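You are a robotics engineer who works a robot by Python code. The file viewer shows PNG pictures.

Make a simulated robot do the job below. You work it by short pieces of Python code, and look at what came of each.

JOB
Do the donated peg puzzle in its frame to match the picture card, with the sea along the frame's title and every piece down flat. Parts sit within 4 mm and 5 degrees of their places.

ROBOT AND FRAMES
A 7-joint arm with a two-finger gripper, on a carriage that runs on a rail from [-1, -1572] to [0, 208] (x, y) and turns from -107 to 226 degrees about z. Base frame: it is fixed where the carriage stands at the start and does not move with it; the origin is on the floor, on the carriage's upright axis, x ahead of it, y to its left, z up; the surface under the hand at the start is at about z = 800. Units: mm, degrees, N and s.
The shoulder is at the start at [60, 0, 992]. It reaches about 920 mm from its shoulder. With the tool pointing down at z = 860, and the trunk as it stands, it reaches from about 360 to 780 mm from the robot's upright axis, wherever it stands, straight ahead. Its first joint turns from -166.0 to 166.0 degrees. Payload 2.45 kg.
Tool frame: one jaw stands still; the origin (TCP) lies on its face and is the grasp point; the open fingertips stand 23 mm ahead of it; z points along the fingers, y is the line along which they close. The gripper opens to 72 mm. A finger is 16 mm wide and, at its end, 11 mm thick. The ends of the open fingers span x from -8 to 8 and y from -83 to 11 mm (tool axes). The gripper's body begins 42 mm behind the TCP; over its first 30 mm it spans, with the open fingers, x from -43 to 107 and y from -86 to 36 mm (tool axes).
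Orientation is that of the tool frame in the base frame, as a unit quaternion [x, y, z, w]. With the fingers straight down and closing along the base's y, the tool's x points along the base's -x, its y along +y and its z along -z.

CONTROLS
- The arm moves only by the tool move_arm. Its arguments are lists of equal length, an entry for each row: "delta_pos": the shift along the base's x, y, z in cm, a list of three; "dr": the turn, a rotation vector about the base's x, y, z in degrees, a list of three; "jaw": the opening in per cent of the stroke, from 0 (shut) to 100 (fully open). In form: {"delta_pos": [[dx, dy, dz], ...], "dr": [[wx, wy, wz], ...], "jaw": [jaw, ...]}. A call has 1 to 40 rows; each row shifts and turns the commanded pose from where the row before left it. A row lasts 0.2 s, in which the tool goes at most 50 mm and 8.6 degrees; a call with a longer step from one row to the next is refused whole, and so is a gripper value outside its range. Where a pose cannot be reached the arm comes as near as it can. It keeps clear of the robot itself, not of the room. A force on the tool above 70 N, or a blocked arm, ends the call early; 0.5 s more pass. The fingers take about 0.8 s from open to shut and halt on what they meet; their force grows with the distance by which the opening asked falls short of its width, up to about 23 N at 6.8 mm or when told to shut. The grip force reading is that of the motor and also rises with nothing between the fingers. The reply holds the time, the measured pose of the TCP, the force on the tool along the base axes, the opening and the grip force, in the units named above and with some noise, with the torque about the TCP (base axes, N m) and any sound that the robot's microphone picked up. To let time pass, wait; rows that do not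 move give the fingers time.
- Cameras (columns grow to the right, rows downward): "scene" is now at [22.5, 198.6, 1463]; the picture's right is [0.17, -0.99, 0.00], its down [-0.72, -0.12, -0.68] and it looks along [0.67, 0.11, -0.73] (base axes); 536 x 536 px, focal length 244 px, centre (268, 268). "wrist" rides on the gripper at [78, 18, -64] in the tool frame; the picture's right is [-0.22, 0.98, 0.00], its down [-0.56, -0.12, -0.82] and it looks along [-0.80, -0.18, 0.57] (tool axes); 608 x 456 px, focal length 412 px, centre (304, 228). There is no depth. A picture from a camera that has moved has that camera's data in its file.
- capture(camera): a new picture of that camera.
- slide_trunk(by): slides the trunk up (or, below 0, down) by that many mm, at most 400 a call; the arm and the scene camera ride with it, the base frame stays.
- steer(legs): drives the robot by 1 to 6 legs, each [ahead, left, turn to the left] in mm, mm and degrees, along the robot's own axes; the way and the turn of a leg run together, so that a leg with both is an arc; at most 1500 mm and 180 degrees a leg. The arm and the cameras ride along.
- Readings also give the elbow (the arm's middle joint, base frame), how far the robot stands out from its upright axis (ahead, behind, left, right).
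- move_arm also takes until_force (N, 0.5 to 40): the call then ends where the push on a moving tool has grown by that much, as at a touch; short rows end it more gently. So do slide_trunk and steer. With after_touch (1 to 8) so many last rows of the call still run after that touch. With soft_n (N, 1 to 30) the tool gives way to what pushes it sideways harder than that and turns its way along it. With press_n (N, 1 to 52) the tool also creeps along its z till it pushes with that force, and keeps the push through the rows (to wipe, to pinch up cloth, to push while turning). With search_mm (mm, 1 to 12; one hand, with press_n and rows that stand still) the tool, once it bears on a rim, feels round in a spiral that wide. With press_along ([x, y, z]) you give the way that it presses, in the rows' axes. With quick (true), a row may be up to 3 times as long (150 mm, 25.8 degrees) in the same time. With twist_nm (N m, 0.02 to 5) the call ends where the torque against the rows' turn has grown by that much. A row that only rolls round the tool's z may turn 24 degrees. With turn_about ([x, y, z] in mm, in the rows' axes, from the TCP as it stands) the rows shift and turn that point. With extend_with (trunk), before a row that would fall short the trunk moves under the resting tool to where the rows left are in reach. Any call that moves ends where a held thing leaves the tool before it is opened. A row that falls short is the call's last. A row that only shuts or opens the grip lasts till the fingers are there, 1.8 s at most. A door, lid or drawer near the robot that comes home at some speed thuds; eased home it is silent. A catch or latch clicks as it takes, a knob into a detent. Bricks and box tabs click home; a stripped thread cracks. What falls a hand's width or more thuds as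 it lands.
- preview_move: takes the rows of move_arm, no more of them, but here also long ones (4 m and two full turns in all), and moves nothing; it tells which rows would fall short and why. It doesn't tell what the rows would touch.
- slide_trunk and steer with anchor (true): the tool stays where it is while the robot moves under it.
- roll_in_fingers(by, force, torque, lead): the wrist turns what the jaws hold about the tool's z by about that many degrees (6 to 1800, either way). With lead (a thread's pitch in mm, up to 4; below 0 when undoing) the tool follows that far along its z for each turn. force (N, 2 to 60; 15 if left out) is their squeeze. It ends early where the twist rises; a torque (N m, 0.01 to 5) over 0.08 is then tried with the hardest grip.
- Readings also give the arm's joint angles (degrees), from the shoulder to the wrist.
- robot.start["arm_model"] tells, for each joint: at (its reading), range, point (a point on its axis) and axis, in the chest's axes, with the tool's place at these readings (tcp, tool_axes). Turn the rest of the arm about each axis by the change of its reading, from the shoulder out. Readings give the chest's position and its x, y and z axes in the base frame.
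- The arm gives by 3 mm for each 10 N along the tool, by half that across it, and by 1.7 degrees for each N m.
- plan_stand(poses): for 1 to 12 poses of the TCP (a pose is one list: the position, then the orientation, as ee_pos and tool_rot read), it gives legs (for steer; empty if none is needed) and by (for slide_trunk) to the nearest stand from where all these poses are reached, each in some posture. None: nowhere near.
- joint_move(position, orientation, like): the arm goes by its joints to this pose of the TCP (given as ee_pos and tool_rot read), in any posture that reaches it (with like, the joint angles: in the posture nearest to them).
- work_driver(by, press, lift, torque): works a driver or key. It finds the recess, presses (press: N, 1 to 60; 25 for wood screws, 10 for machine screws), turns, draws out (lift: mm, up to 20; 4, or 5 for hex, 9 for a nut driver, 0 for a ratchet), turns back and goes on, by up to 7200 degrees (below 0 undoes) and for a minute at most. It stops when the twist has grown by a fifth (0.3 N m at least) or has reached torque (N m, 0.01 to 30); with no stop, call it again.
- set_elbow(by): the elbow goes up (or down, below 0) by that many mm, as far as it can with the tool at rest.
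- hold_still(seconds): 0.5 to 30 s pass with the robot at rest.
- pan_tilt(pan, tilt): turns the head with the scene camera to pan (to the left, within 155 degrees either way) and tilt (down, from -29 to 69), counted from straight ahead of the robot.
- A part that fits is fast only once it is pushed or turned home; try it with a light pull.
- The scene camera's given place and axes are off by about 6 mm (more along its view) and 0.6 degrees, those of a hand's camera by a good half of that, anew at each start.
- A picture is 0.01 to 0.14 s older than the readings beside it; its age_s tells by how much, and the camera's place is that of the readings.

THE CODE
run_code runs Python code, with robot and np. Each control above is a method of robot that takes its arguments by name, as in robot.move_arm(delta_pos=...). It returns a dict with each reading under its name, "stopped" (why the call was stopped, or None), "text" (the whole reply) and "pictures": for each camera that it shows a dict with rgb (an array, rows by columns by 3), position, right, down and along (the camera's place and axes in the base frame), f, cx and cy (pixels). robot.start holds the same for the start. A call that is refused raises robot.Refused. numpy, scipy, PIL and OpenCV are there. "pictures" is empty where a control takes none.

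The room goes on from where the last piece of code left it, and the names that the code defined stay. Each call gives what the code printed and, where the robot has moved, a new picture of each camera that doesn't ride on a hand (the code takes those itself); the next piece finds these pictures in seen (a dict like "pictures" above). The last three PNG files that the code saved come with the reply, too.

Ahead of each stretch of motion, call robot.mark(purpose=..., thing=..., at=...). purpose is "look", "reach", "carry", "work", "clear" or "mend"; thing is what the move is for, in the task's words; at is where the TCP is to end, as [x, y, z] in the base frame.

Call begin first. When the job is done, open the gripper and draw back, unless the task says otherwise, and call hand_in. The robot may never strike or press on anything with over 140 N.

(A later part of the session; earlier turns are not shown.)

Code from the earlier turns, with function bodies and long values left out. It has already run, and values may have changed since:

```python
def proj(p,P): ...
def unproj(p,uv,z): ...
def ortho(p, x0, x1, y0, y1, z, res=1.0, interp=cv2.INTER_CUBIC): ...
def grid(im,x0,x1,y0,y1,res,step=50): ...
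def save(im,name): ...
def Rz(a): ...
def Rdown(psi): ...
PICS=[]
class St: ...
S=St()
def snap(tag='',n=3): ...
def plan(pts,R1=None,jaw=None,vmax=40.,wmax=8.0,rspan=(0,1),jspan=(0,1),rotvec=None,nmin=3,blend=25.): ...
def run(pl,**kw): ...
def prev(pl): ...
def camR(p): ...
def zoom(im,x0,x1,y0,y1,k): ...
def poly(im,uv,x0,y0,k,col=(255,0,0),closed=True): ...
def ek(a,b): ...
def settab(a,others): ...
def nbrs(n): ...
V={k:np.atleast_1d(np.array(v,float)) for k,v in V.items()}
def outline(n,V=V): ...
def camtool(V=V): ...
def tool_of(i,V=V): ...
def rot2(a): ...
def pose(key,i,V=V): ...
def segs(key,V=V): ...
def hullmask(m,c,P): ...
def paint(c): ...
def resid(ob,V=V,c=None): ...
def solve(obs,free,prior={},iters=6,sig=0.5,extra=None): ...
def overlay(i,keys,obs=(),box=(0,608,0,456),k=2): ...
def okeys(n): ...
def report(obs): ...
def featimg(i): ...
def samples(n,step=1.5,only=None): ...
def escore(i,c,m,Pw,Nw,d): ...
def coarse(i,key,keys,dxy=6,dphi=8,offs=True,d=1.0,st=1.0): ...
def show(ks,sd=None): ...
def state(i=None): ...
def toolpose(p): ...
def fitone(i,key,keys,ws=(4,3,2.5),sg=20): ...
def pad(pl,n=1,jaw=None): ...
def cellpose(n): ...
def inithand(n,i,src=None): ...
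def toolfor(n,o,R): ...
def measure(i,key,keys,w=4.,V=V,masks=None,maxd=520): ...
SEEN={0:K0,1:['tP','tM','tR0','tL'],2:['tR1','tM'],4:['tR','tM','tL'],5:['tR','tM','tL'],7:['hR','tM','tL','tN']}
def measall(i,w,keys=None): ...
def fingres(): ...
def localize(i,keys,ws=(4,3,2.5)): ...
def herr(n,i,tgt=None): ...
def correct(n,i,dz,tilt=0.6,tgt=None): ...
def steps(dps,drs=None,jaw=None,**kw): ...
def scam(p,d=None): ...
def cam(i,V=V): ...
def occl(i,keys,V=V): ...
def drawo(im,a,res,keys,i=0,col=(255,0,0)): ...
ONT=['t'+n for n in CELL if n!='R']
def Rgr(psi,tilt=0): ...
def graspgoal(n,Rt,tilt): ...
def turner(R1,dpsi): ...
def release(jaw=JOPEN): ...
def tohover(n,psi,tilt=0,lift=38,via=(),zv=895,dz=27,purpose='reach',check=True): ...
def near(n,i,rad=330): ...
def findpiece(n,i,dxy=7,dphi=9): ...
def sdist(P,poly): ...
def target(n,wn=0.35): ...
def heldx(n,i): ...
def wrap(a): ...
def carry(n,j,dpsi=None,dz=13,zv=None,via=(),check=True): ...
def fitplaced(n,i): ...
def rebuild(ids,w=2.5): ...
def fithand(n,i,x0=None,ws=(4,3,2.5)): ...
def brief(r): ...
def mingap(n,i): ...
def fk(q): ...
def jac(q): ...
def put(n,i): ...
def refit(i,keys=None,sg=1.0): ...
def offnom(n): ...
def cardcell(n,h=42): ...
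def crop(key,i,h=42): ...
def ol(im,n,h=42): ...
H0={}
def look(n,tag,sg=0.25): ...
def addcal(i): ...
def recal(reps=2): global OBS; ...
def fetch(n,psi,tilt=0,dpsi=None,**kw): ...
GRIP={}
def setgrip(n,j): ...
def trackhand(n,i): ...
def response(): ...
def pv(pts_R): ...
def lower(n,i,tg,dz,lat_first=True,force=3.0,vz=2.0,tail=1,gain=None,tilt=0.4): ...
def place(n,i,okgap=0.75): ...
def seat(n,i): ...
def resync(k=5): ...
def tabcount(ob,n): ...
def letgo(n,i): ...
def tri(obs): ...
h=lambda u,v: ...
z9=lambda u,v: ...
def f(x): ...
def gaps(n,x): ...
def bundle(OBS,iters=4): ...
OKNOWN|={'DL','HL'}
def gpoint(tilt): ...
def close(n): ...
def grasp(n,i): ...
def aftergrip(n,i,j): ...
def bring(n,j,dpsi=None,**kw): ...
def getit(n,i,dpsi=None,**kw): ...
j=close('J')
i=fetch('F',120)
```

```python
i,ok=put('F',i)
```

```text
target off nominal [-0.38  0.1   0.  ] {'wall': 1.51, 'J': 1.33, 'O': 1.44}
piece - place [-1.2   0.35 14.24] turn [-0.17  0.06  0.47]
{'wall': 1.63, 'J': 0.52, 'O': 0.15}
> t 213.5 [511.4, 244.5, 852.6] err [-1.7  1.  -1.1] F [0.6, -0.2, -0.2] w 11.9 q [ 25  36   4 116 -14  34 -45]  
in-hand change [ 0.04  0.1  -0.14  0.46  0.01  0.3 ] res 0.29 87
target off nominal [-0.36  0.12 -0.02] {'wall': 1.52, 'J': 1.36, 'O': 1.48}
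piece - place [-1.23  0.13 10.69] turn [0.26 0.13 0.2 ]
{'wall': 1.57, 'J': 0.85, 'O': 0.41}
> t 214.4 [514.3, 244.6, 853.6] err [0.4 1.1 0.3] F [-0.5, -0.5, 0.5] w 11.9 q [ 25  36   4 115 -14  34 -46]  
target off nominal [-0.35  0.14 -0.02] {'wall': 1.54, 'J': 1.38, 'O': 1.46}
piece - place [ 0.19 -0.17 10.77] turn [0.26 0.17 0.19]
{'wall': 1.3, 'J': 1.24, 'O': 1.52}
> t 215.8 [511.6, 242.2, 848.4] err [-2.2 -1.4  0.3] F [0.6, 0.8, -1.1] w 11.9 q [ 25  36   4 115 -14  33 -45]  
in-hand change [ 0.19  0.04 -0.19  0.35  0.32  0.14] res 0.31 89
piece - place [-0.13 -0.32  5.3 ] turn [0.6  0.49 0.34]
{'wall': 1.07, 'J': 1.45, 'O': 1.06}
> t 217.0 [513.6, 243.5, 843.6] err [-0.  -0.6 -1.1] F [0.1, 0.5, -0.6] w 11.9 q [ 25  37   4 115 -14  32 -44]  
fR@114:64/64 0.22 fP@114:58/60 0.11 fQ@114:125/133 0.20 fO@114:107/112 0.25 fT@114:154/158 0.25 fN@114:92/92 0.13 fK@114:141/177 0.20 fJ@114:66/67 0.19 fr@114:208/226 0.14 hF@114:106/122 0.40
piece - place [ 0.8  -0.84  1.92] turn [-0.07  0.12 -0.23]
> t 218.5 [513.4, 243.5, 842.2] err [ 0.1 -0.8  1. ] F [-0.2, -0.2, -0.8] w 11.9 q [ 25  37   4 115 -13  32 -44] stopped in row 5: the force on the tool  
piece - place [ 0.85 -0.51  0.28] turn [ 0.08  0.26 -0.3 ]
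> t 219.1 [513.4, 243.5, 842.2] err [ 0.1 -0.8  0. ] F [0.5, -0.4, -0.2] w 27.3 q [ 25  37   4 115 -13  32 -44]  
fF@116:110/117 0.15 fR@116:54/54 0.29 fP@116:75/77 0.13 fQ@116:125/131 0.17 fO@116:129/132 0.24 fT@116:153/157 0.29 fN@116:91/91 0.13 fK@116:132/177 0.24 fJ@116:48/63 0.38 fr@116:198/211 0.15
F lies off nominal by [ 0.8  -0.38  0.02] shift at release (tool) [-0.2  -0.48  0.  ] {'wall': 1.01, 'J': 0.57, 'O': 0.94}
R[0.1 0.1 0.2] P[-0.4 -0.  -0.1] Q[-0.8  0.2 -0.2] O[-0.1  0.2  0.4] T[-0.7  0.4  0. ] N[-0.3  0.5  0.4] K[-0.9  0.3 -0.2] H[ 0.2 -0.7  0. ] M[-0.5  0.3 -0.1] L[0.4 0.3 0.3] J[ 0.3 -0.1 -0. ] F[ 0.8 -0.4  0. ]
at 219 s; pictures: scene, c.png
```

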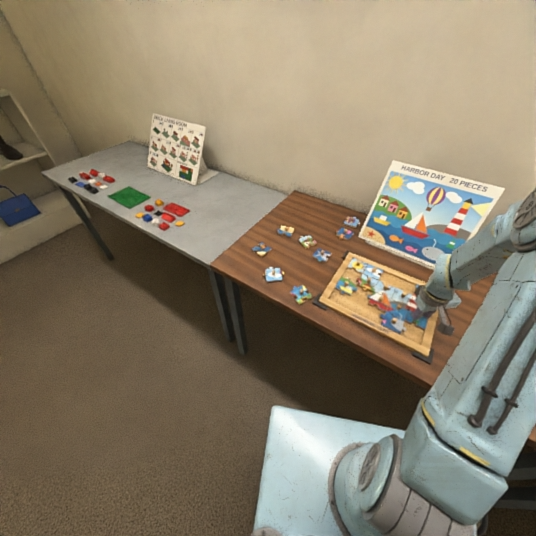

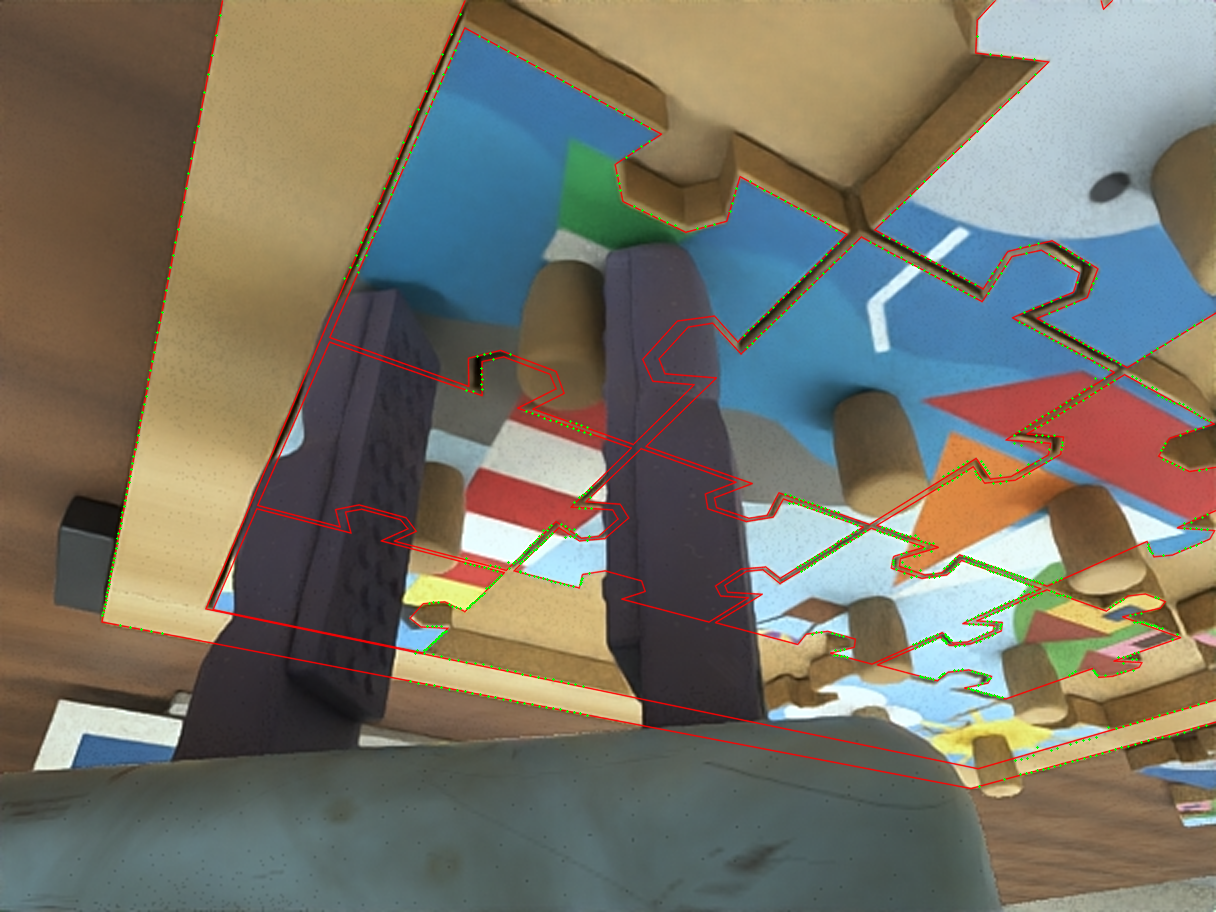

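```python
def trackhand(n,i):
    k='h'+n; v0,ref,offs=GRIP[k]; V[k]=H0[k].copy(); m=None
    for x in offs: V[x]=offs[x].copy()
    for w in (4,2.5):
        ob=measure(i,k,[k],w); ks=[(s,round(f,4)) for s,f in zip(ob['si'],ob['fr'][:,0])]; g=np.array([x in ref and abs(ref[x])<1 for x in ks])
        r0=np.array([ref.get(x,0) for x in ks]); ob['uv']=ob['uv']+r0[:,None]*ob['nv']
        for f in('si','fr','nv','uv'): ob[f]=ob[f][g]
        if m is None: m=np.median(np.abs(resid(ob)))
        solve([ob],{k:[0.08,0.08,0.04,0.12,0.12,0.3] if m<0.6 else [0.7,0.3,0.5,2,2,2]},{k:H0[k]},sig=0.45)
    d=V[k]-H0[k]
    if np.abs(d[:3]).max()>0.15 or np.abs(d[3:]).max()>0.35: print('in-hand change',d,'res',round(float(m),2),round(float(np.median(np.abs(resid(ob)))),2),len(ob['si']))
    if m>=0.6: H0[k]=V[k].copy()
    return ob
def look(n,tag,sg=0.25):
    snap(n+'_'+tag); i=len(PICS)-1; ob=trackhand(n,i); keys=['h'+n]+near(n,i,230); SEEN[i]=keys
    obs,_=refit(i,keys,sg); PICS[i]['obs']=obs+[ob]
    if max(np.median(np.abs(resid(o))) for o in obs+[ob])>0.5: report(obs+[ob])
    return i
i=fetch('I',15)
```

```text
> t 222.1 [407.2, 580.9, 863.9] err [-0.8 -0.6  0.1] F [-0.5, 0.6, -0.9] w 27.3 q [-24  38  -3 107  -7  40  16]  
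tI@117:131/155 0.16
tI [ 406.95  572.88 -115.82] moved [-3.05 -1.12 -0.82] {'oIK': np.float64(-1.2), 'oIM': np.float64(3.2), 'oGI': np.float64(-4.0), 'oIT': np.float64(-0.3)}
> t 223.3 [406.0, 580.1, 837.1] err [ 0.4 -0.9  1. ] F [1.0, -0.3, -0.7] w 27.3 q [-23  41  -3 108  -6  36  17]  
grip error (tool) [ 1.1   0.34 -0.31]
tI@118:112/140 0.22
> t 224.0 [405.8, 580.1, 837.1] err [ 0.2 -0.9  1. ] F [-0.3, -0.6, -0.3] w 11.4 q [-23  41  -3 108  -6  36  17]  
hI [ 0.95 -5.83 26.29 -0.01  0.08 -0.07] 118/151 0.17
{'IK': (-1.2, 6, 1, True), 'IM': (3.2, 11, 0, True), 'GI': (-4.1, 12, 11, False), 'IT': (-0.4, 10, 13, True)}
target off nominal [-0.76  0.28 -0.05] {'K': 1.3, 'M': 1.44, 'T': 1.42}
> t 229.3 [512.5, 405.3, 857.1] err [ 0.7 -0.1  1. ] F [0.3, 0.3, 0.3] w 11.4 q [ 20  41  24 108 -38  43 -98]  
piece - place [ 0.32  0.84 14.28] turn [-0.32  0.06 -0.32]
at 229 s; pictures: scene, a.png, b.png
```

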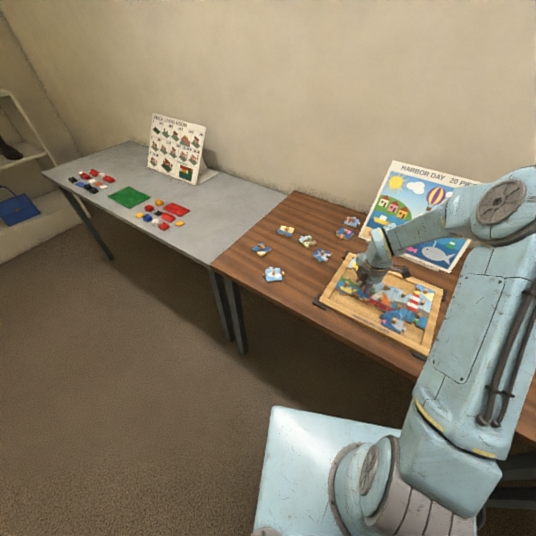

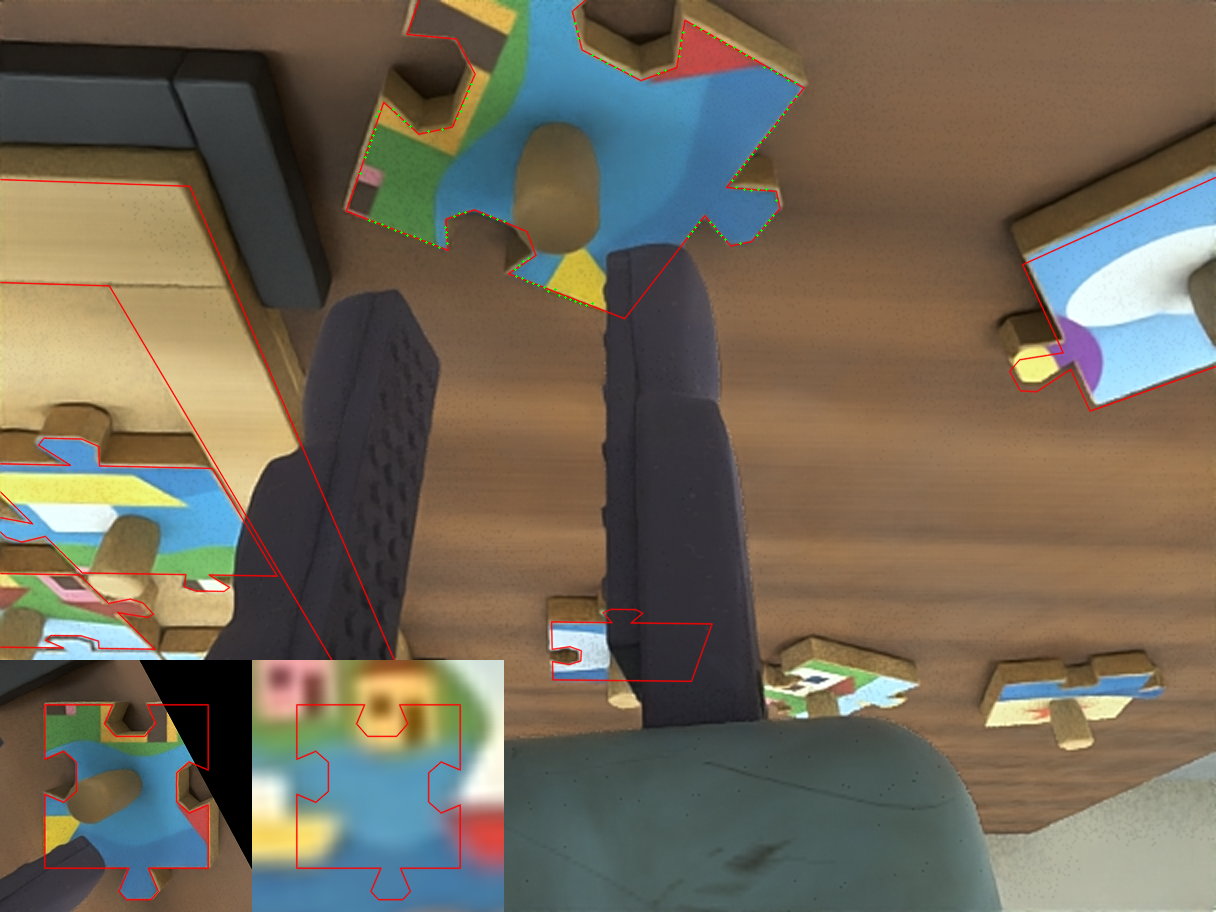

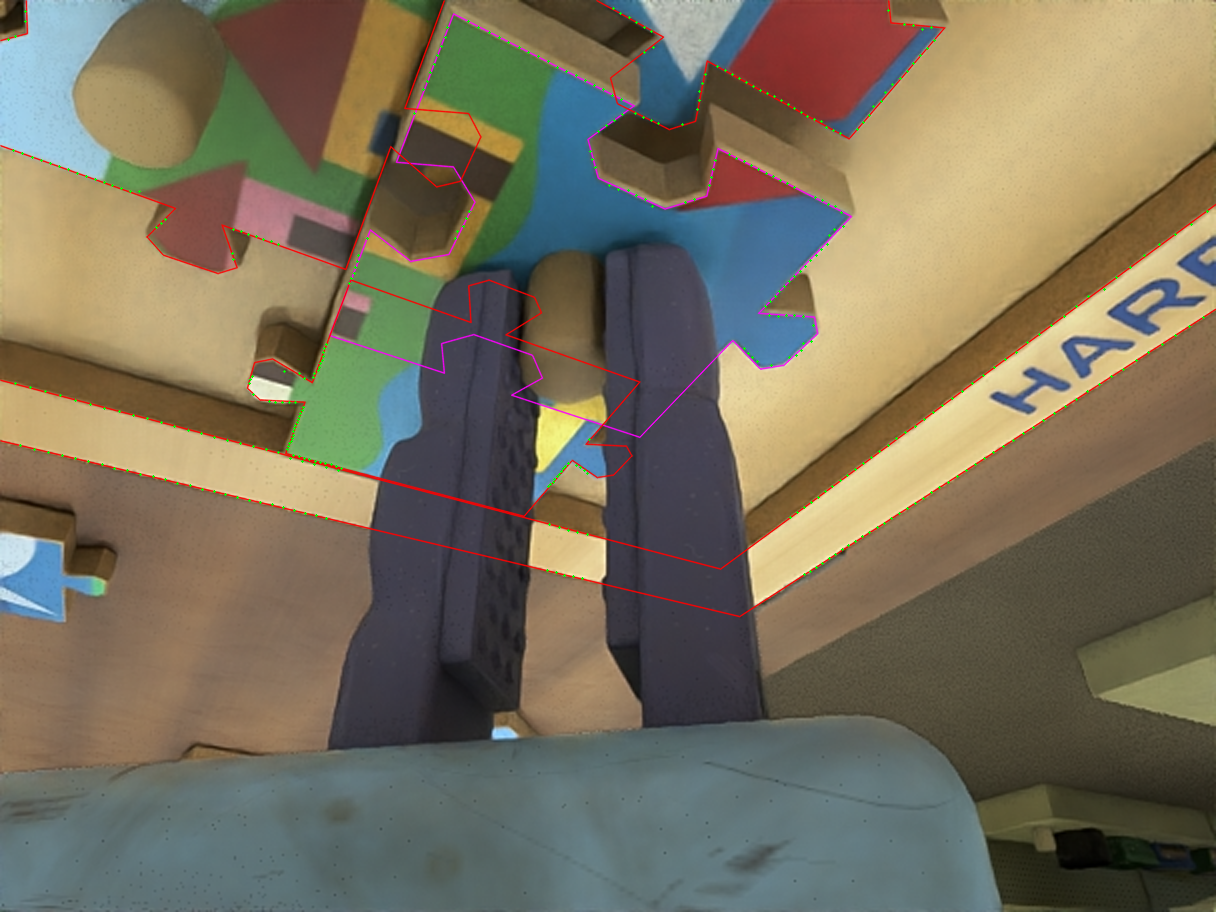

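```python
i,ok=put('I',i)
```

```text
target off nominal [-0.75  0.15 -0.04] {'K': 1.32, 'M': 1.49, 'T': 1.54}
piece - place [ 1.07  0.69 14.28] turn [-0.32  0.06 -0.29]
{'K': 0.2, 'M': 0.56, 'T': 0.66}
> t 230.4 [512.8, 405.1, 853.5] err [1.8 0.3 0.2] F [-0.3, 0.2, 0.2] w 11.4 q [ 20  41  24 108 -38  43 -98]  
target off nominal [-0.65  0.1  -0.  ] {'K': 1.37, 'M': 1.5, 'T': 1.66}
piece - place [-0.03  0.2  11.38] turn [-0.27  0.06  0.09]
{'K': 1.21, 'M': 1.63, 'T': 1.6}
> t 231.8 [512.1, 405.4, 847.7] err [1.2 0.8 0.2] F [-0.1, -0.2, -0.1] w 11.4 q [ 20  41  24 109 -38  41 -97]  
piece - place [-0.32 -0.07  5.55] turn [-0.12 -0.13  0.11]
{'K': 1.31, 'M': 1.26, 'T': 1.39}
> t 233.0 [512.7, 406.2, 845.2] err [1.3 2.2 1.3] F [0.5, 0.2, 0.0] w 11.4 q [ 20  42  24 109 -38  41 -96]  
piece - place [0.35 0.81 2.5 ] turn [-0.02 -0.32  0.16]
> t 234.8 [513.0, 405.9, 841.6] err [1.7 2.2 1.8] F [0.1, 0.3, 0.1] w 11.4 q [ 20  42  24 109 -38  41 -96] stopped in row 6: the force on the tool  
piece - place [ 0.5   0.65 -0.21] turn [ 0.29 -0.1  -0.45]
> t 235.6 [513.0, 405.9, 841.6] err [1.7 2.2 0. ] F [-0.3, 0.1, 0.0] w 27.8 q [ 20  42  24 109 -38  41 -96]  
fI@125:120/141 0.30 fT@125:76/76 0.24 fK@125:47/85 0.43 fM@125:68/72 0.16 fr@125:139/139 0.19
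I lies off nominal by [ 0.41  0.47 -0.25] shift at release (tool) [-0.07 -0.41  0.  ] {'K': 0.63, 'M': 0.86, 'T': 0.83}
R[0.1 0.1 0.2] P[-0.4 -0.  -0.1] Q[-0.8  0.2 -0.2] O[-0.1  0.2  0.4] T[-0.2 -0.5 -0.2] N[-0.3  0.5  0.4] K[ 0.3 -0.4  0.1] H[ 0.2 -0.7  0. ] M[-0.2  0.3  0.3] L[0.4 0.3 0.3] J[ 0.3 -0.1 -0. ] F[ 0.8 -0.4  0. ] I[ 0.7  0.3 -0.3]
at 236 s; pictures: scene, c.png
```

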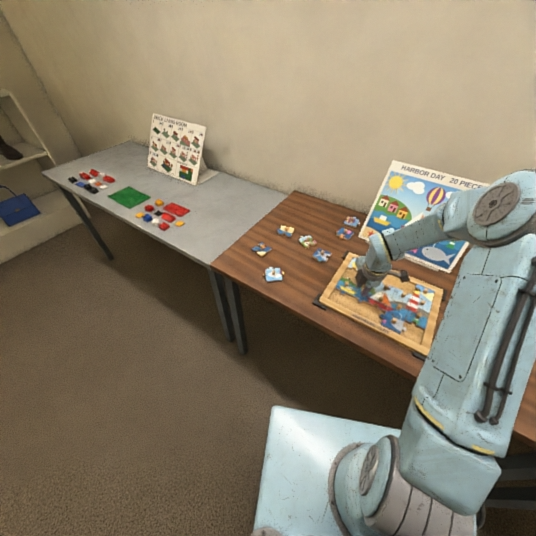

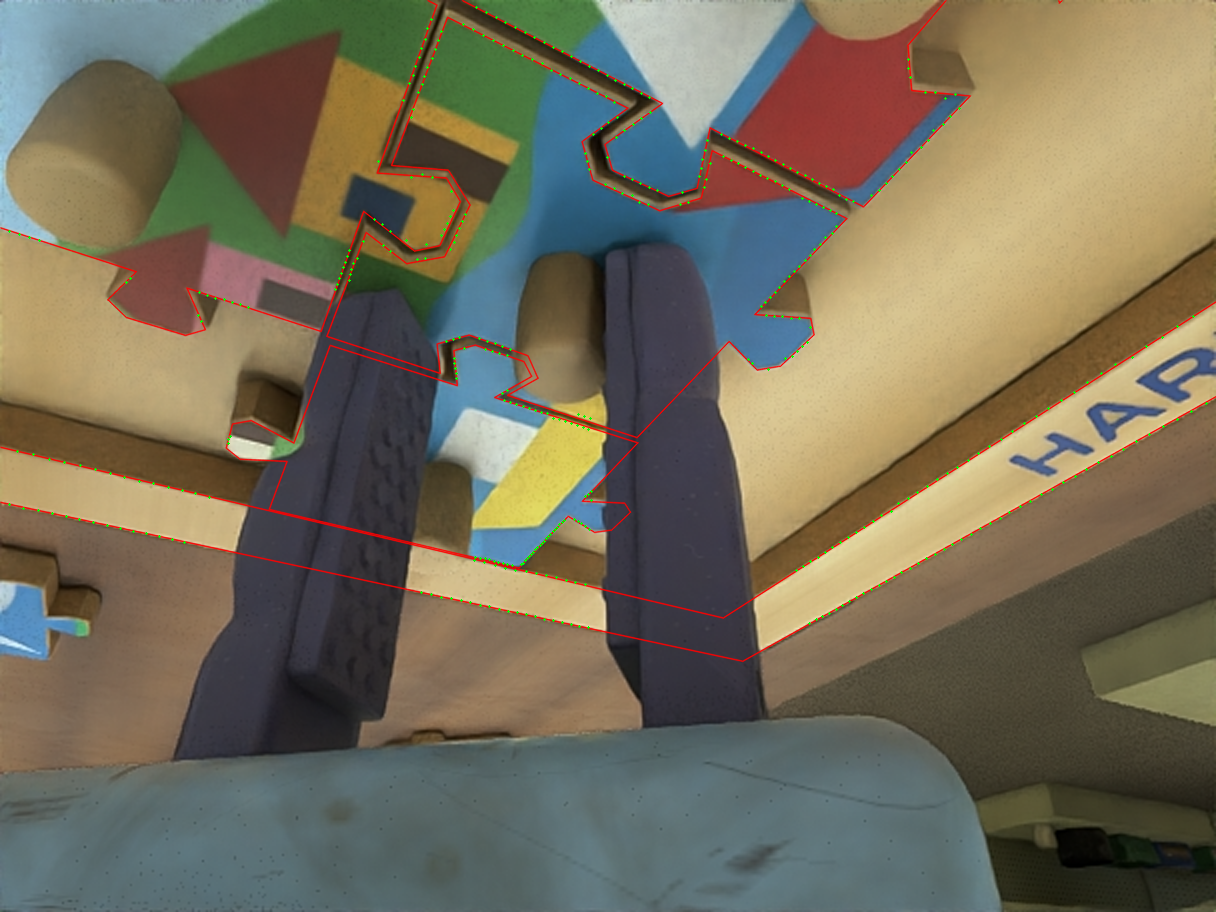

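```python
i=fetch('E',110,dpsi=-180)
```

```text
> t 238.0 [608.5, 594.4, 862.4] err [ 1.8  0.1 -1.4] F [0.0, -0.3, -0.3] w 27.8 q [ -1  59  19  62 -38  73 -87]  
tE@126:143/143 0.17
tE [614.86 597.44 180.62] moved [0.86 0.44 0.62] {'oEF': np.float64(3.6), 'oEN': np.float64(-2.4)}
> t 239.2 [606.7, 593.6, 837.8] err [ 0.9 -1.1  0.2] F [0.8, 0.2, 0.0] w 27.8 q [ -1  61  19  63 -38  69 -85]  
grip error (tool) [ 0.49 -0.72  0.04]
tE@127:118/119 0.17
> t 240.0 [606.7, 593.6, 838.1] err [ 0.9 -1.1  0.5] F [-0.5, -0.6, 0.1] w 11.2 q [ -1  61  19  63 -38  69 -85]  
hE [ 0.7  -5.75 26.97  0.21  0.08 -0.18] 130/130 0.16
{'EF': (3.6, 1, 12, True), 'EN': (-2.4, 2, 14, True)}
target off nominal [ 0.28  0.13 -0.09] {'wall': 1.49, 'F': 1.14, 'N': 1.24}
> t 247.9 [466.9, 240.5, 857.8] err [ 0.1 -1.4  1. ] F [-0.3, 0.0, 0.1] w 11.2 q [  5  33 -21 124  19  31  39]  
piece - place [-0.07 -1.14 14.69] turn [ 0.25  0.1  -0.29]
at 248 s; pictures: scene, a.png, b.png
```

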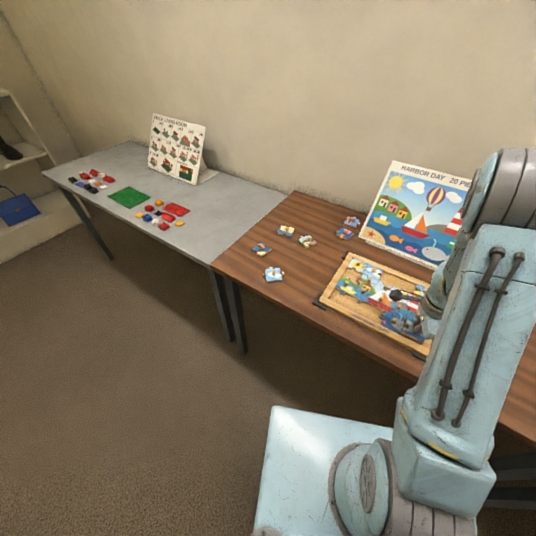

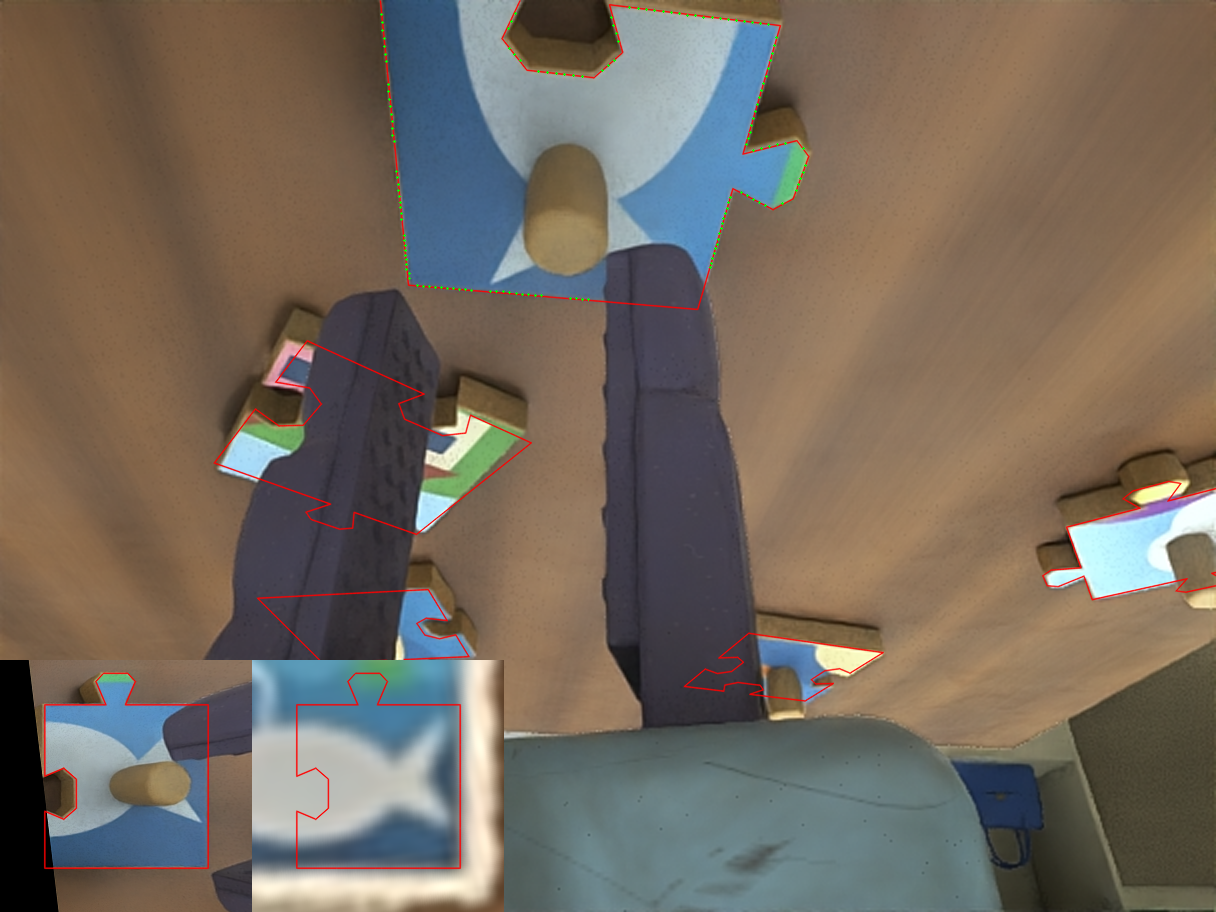

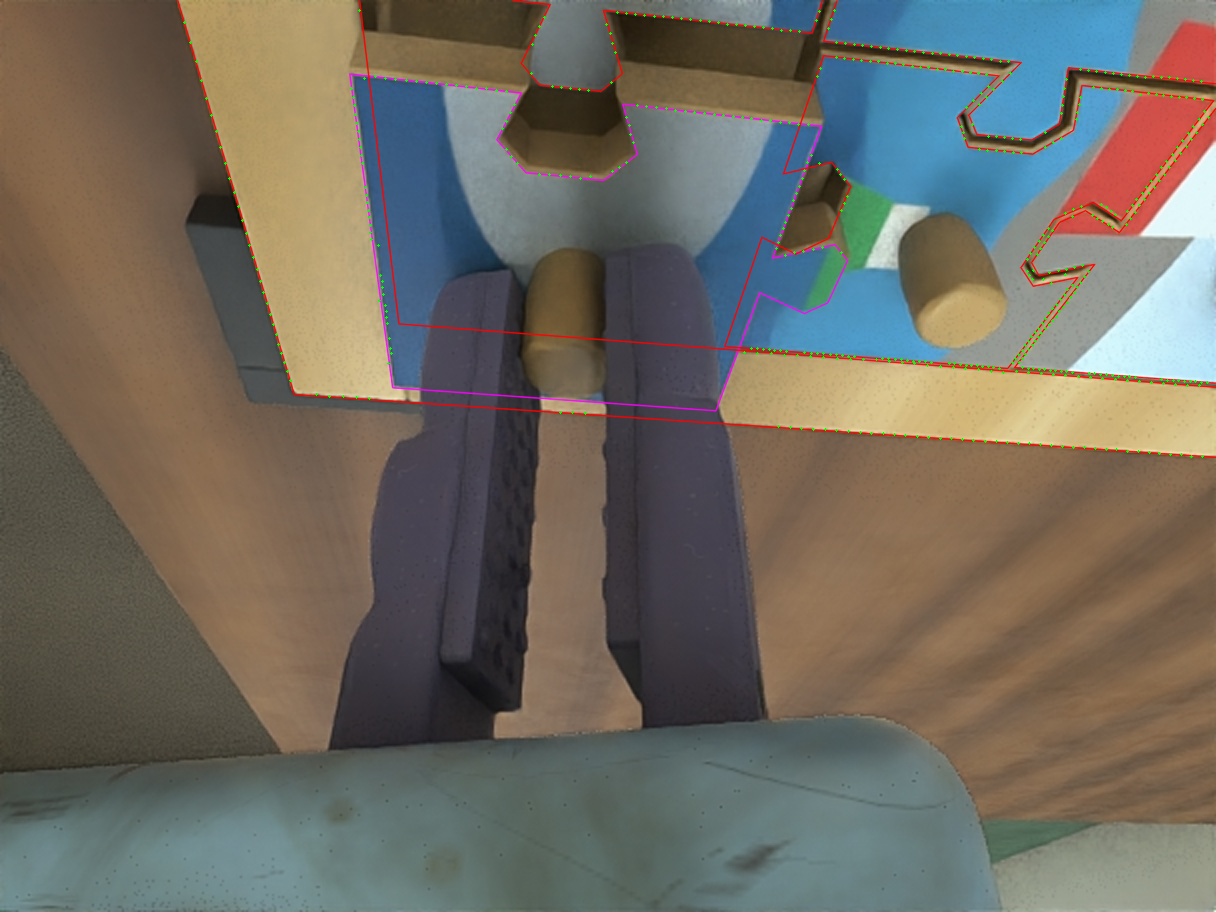

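```python
i,ok=put('E',i)
```

```text
target off nominal [ 0.33  0.1  -0.16] {'wall': 1.43, 'F': 1.08, 'N': 1.42}
piece - place [-0.4  -1.23 14.69] turn [ 0.25  0.1  -0.13]
{'wall': 0.13, 'F': 0.55, 'N': 1.06}
> t 249.0 [468.5, 242.7, 854.7] err [ 1.4 -0.2  1.1] F [-0.3, 1.2, -0.7] w 11.2 q [  5  33 -21 124  19  30  39]  
target off nominal [ 0.36  0.07 -0.2 ] {'wall': 1.39, 'F': 1.05, 'N': 1.48}
piece - place [ 0.03  0.23 11.39] turn [ 0.29  0.19 -0.08]
{'wall': 1.52, 'F': 0.89, 'N': 1.21}
> t 250.5 [466.8, 243.2, 848.6] err [-0.3  0.3  0.9] F [-0.2, 0.2, -0.8] w 11.2 q [  5  34 -21 125  20  29  40]  
piece - place [0.7  0.57 5.77] turn [-0.1  -0.03 -0.11]
{'wall': 1.91, 'F': 0.86, 'N': 0.83}
> t 251.7 [466.6, 242.4, 844.4] err [-0.3 -0.4  0.4] F [-0.5, 1.1, -0.4] w 11.2 q [  6  34 -20 125  20  28  39]  
piece - place [0.73 0.8  1.61] turn [-0.03 -0.02  0.19]
> t 253.3 [468.0, 241.3, 843.4] err [ 1.4 -1.1  2.6] F [0.4, 0.8, 0.5] w 11.2 q [  6  35 -20 125  20  28  39] stopped in row 5: the force on the tool  
piece - place [ 0.37 -0.52  0.51] turn [-0.02 -0.01  0.24]
> t 254.0 [468.0, 241.3, 843.4] err [ 1.4 -1.1  0. ] F [0.0, 0.3, -0.2] w 27.1 q [  6  35 -20 125  20  28  39]  
fE@134:124/124 0.25 fO@134:60/60 0.12 fN@134:68/68 0.20 fJ@134:74/74 0.16 fF@134:165/165 0.31 fr@134:126/127 0.15
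E lies off nominal by [ 0.38 -0.64  0.3 ] shift at release (tool) [-0.26 -0.64 -0.  ] {'wall': 0.63, 'F': 0.82, 'N': 0.93}
R[0.1 0.1 0.2] P[-0.4 -0.  -0.1] Q[-0.8  0.2 -0.2] O[0.5 0.2 0.1] T[-0.2 -0.5 -0.2] N[0.4 0.9 0.1] K[ 0.3 -0.4  0.1] H[ 0.2 -0.7  0. ] M[-0.2  0.3  0.3] L[0.4 0.3 0.3] J[ 0.7 -0.1 -0.1] F[ 0.9  0.  -0.3] I[ 0.7  0.3 -0.3] E[ 0.2 -0.6  0.2]
at 254 s; pictures: scene, c.png
```

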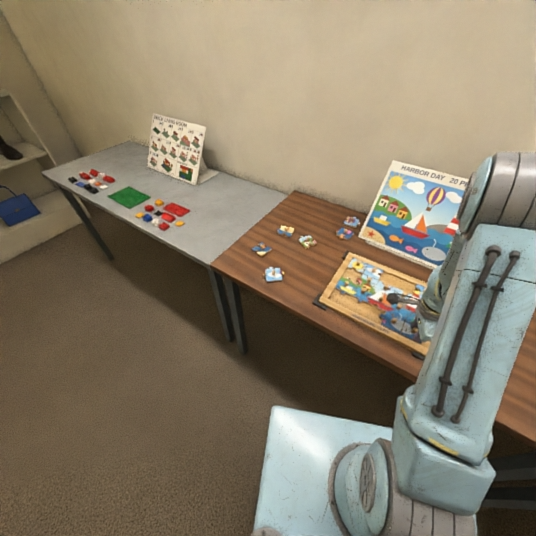

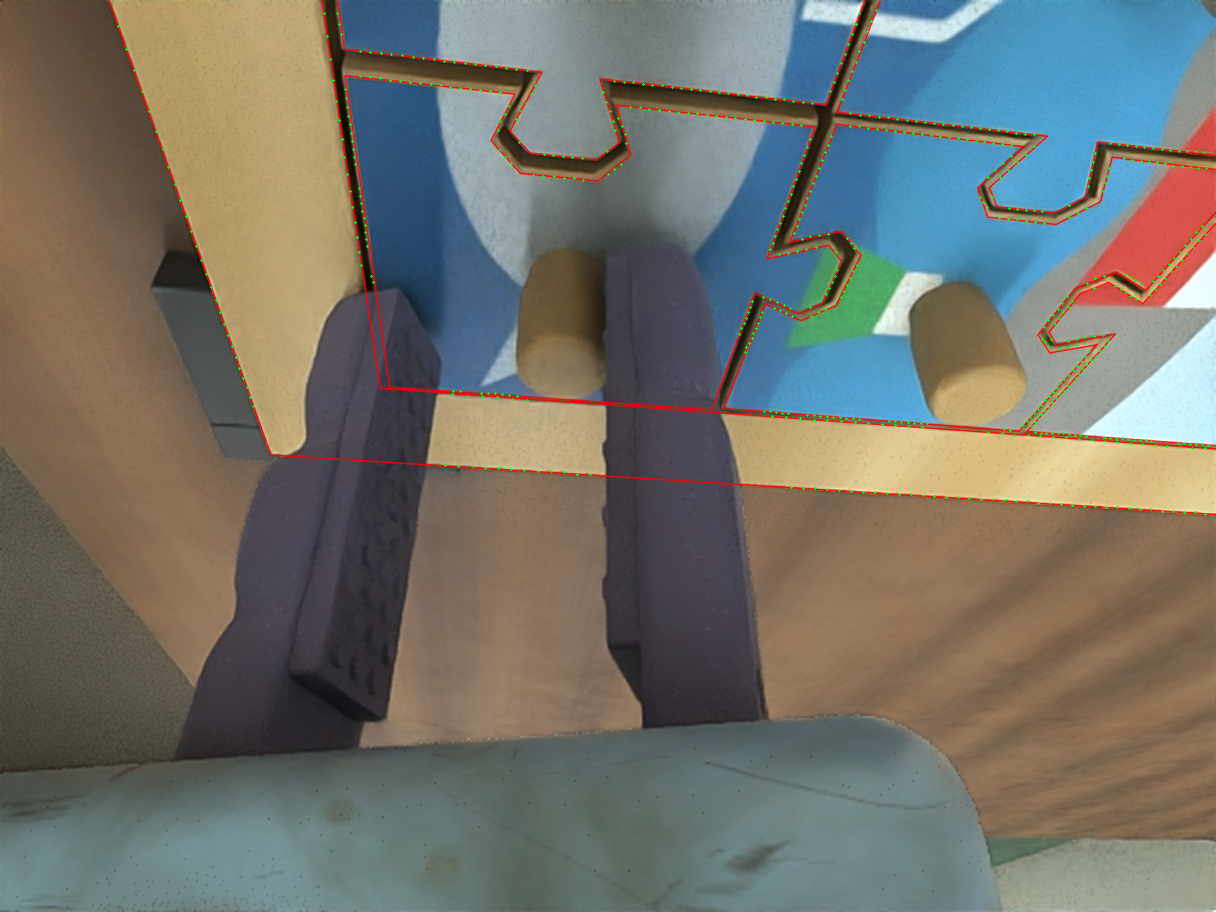

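```python
i=fetch('S',-25)
```

```text
> t 258.0 [432.6, 704.4, 865.0] err [-0.7  1.3  1.2] F [0.0, 0.8, 0.1] w 27.1 q [-36  50 -14  81  -2  59  51]  
tS@135:127/130 0.17
tS [ 427.28  697.14 -139.66] moved [-2.72  1.14  0.34] {'oAS': np.float64(-4.7), 'oPS': np.float64(-4.5), 'oRS': np.float64(2.5)}
> t 259.3 [431.1, 703.2, 836.4] err [-0.1  0.3 -0.4] F [-0.1, 0.5, 0.8] w 27.1 q [-36  52 -14  82   0  55  52]  
grip error (tool) [ 0.35  0.34 -0.04]
tS@136:133/141 0.22
> t 260.1 [431.1, 703.1, 836.4] err [-0.1  0.2 -0.4] F [0.4, 0.7, -0.2] w 11.5 q [-36  52 -14  82   0  55  52]  
hS [ 0.59 -5.75 26.36  0.07  0.19  0.17] 126/135 0.10
{'AS': (-4.7, 11, 0, False), 'PS': (-4.5, 12, 12, True), 'RS': (2.5, 0, 8, True)}
target off nominal [-0.24  0.17  0.08] {'wall': 1.47, 'P': 1.47, 'R': 1.41}
> t 266.4 [624.6, 294.6, 855.2] err [ 1.   0.3 -1. ] F [-0.1, -0.1, -0.5] w 11.5 q [  30   48   21   89  -35   54 -106]  
piece - place [-0.18 -0.26 12.89] turn [-0.03  0.23 -0.11]
at 266 s; pictures: scene, a.png, b.png
```

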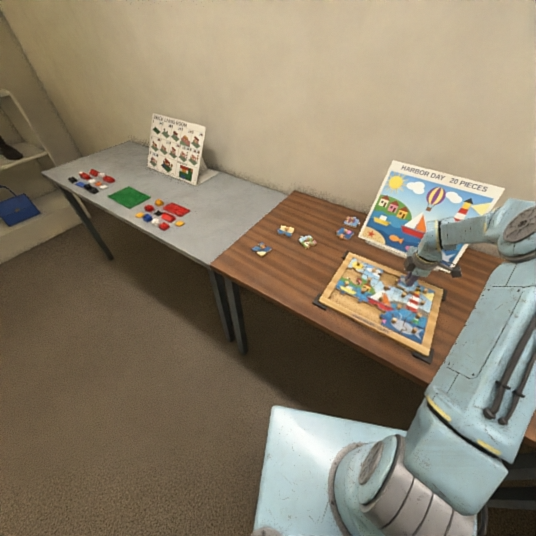

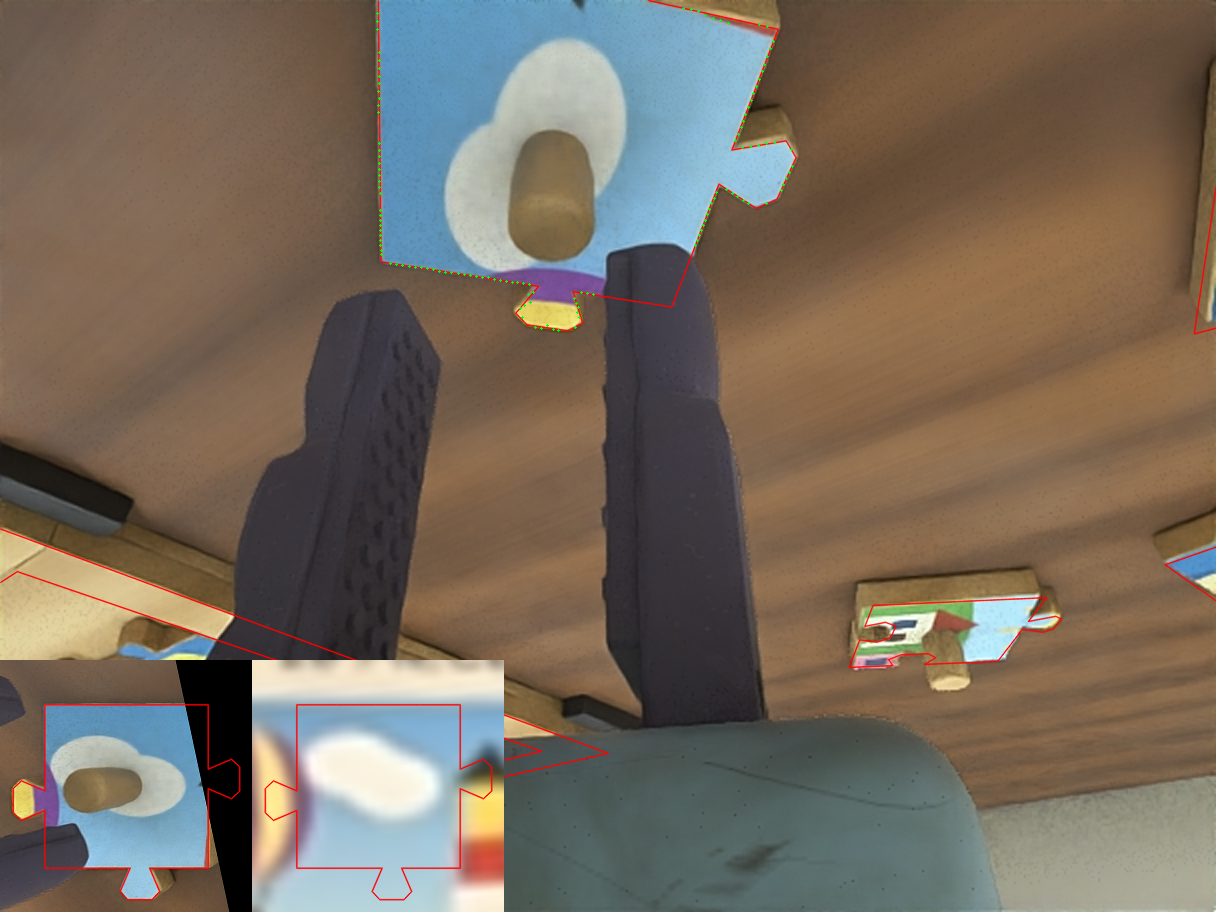

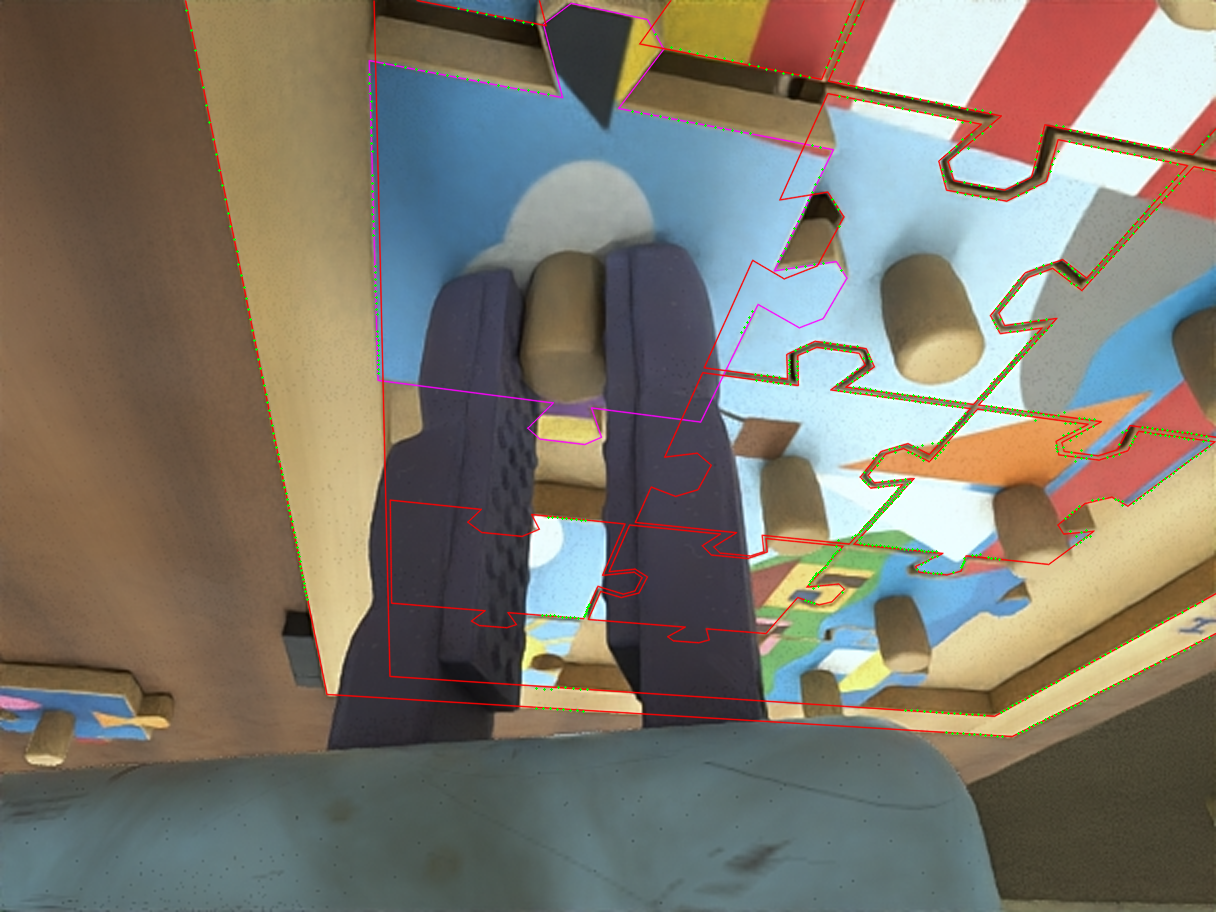

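```python
i,ok=put('S',i)
ch=np.array(S.last['chest position']); SH=ch+60*np.array(S.last['chest axes'][0]); print(SH)
for n,psi,tilt in (('D',205,20),('G',215,16),('C',215,40),('B',195,33)):
    Rt=Rgr(psi,tilt); g=graspgoal(n,Rt,tilt); wc=g-Rt.apply([0,0,181.6]); d=np.r_[g[:2]-SH[:2],0]; d/=np.linalg.norm(d)
    print(n,'dir',np.degrees(np.arctan2(d[1],d[0])).round(),'wrist dist',np.linalg.norm(wc-SH).round(),pv([(S.pos+[0,0,50],S.R),(g-40*d+[0,0,55],Rt),(g+[0,0,27],Rt),(g,Rt)]))
```

```text
target off nominal [-0.24  0.16  0.05] {'wall': 1.49, 'P': 1.46, 'R': 1.47}
piece - place [ 0.06 -0.42 12.89] turn [-0.03  0.23 -0.16]
{'wall': 1.39, 'P': 1.44, 'R': 0.97}
> t 267.3 [624.6, 294.6, 855.1] err [ 1.1 -0.1  0.3] F [-0.2, -0.6, 0.4] w 11.5 q [  30   48   21   89  -36   54 -106]  
target off nominal [-0.25  0.15  0.05] {'wall': 1.49, 'P': 1.47, 'R': 1.46}
piece - place [-0.03 -0.38 12.82] turn [-0.03  0.26  0.31]
{'wall': 1.38, 'P': 1.29, 'R': 1.16}
> t 268.9 [624.4, 293.5, 848.3] err [ 0.9 -1.4  0.8] F [0.7, 0.3, 1.0] w 11.5 q [  30   49   20   90  -36   54 -106]  
piece - place [ 0.19 -0.54  5.89] turn [-0.09  0.25  0.35]
{'wall': 1.14, 'P': 1.09, 'R': 0.92}
> t 270.1 [624.3, 295.2, 843.4] err [ 1.1  0.5 -0.2] F [-0.7, 0.1, 0.1] w 11.5 q [  30   49   20   90  -36   53 -105]  
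piece - place [ 0.39 -0.01  2.04] turn [-0.08  0.22 -0.1 ]
> t 271.5 [622.9, 295.2, 842.7] err [-0.1  0.5  2.8] F [0.2, -0.2, 0.2] w 11.5 q [  30   49   20   90  -36   52 -104] stopped in row 4: the force on the tool  
piece - place [0.18 0.63 0.6 ] turn [-0.09 -0.27 -0.22]
> t 272.1 [622.9, 295.2, 842.7] err [-0.1  0.5  0. ] F [-0.3, 0.4, 0.2] w 27.7 q [  30   49   20   90  -36   52 -104]  
fS@143:120/139 0.42 fR@143:60/60 0.30 fP@143:177/178 0.18 fQ@143:91/95 0.15 fO@143:89/99 0.19 fT@143:161/182 0.26 fK@143:19/29 0.23 fH@143:74/74 0.13 fJ@143:65/65 0.14 fI@143:109/146 0.50 fr@143:125/153 0.21
S lies off nominal by [0.19 0.72 0.13] shift at release (tool) [-0.23 -0.64  0.  ] {'wall': 1.02, 'P': 0.75, 'R': 0.71}
R[-0.  -0.1  0.6] P[-0.3 -0.   0.1] Q[-0.5 -0.3  0.3] O[ 0.3 -0.2  0.2] T[-0.3 -0.3 -0.2] N[0.4 0.9 0.1] K[ 0.2 -0.2  0.1] H[ 0.5 -0.1  0.1] M[-0.2  0.3  0.3] L[0.4 0.3 0.3] J[ 0.3 -0.3  0. ] F[ 0.9  0.  -0.3] I[ 0.7  0.5 -0.7] E[ 0.2 -0.6  0.2] S[0.4 0.7 0.2]
[ 55.73 229.24 991.4 ]
D dir 37.0 wrist dist 681.0 every row is in reach
G dir 51.0 wrist dist 682.0 every row is in reach
C dir 42.0 wrist dist 695.0 every row is in reach
B dir 25.0 wrist dist 697.0 every row is in reach
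at 272 s; pictures: scene, c.png
```

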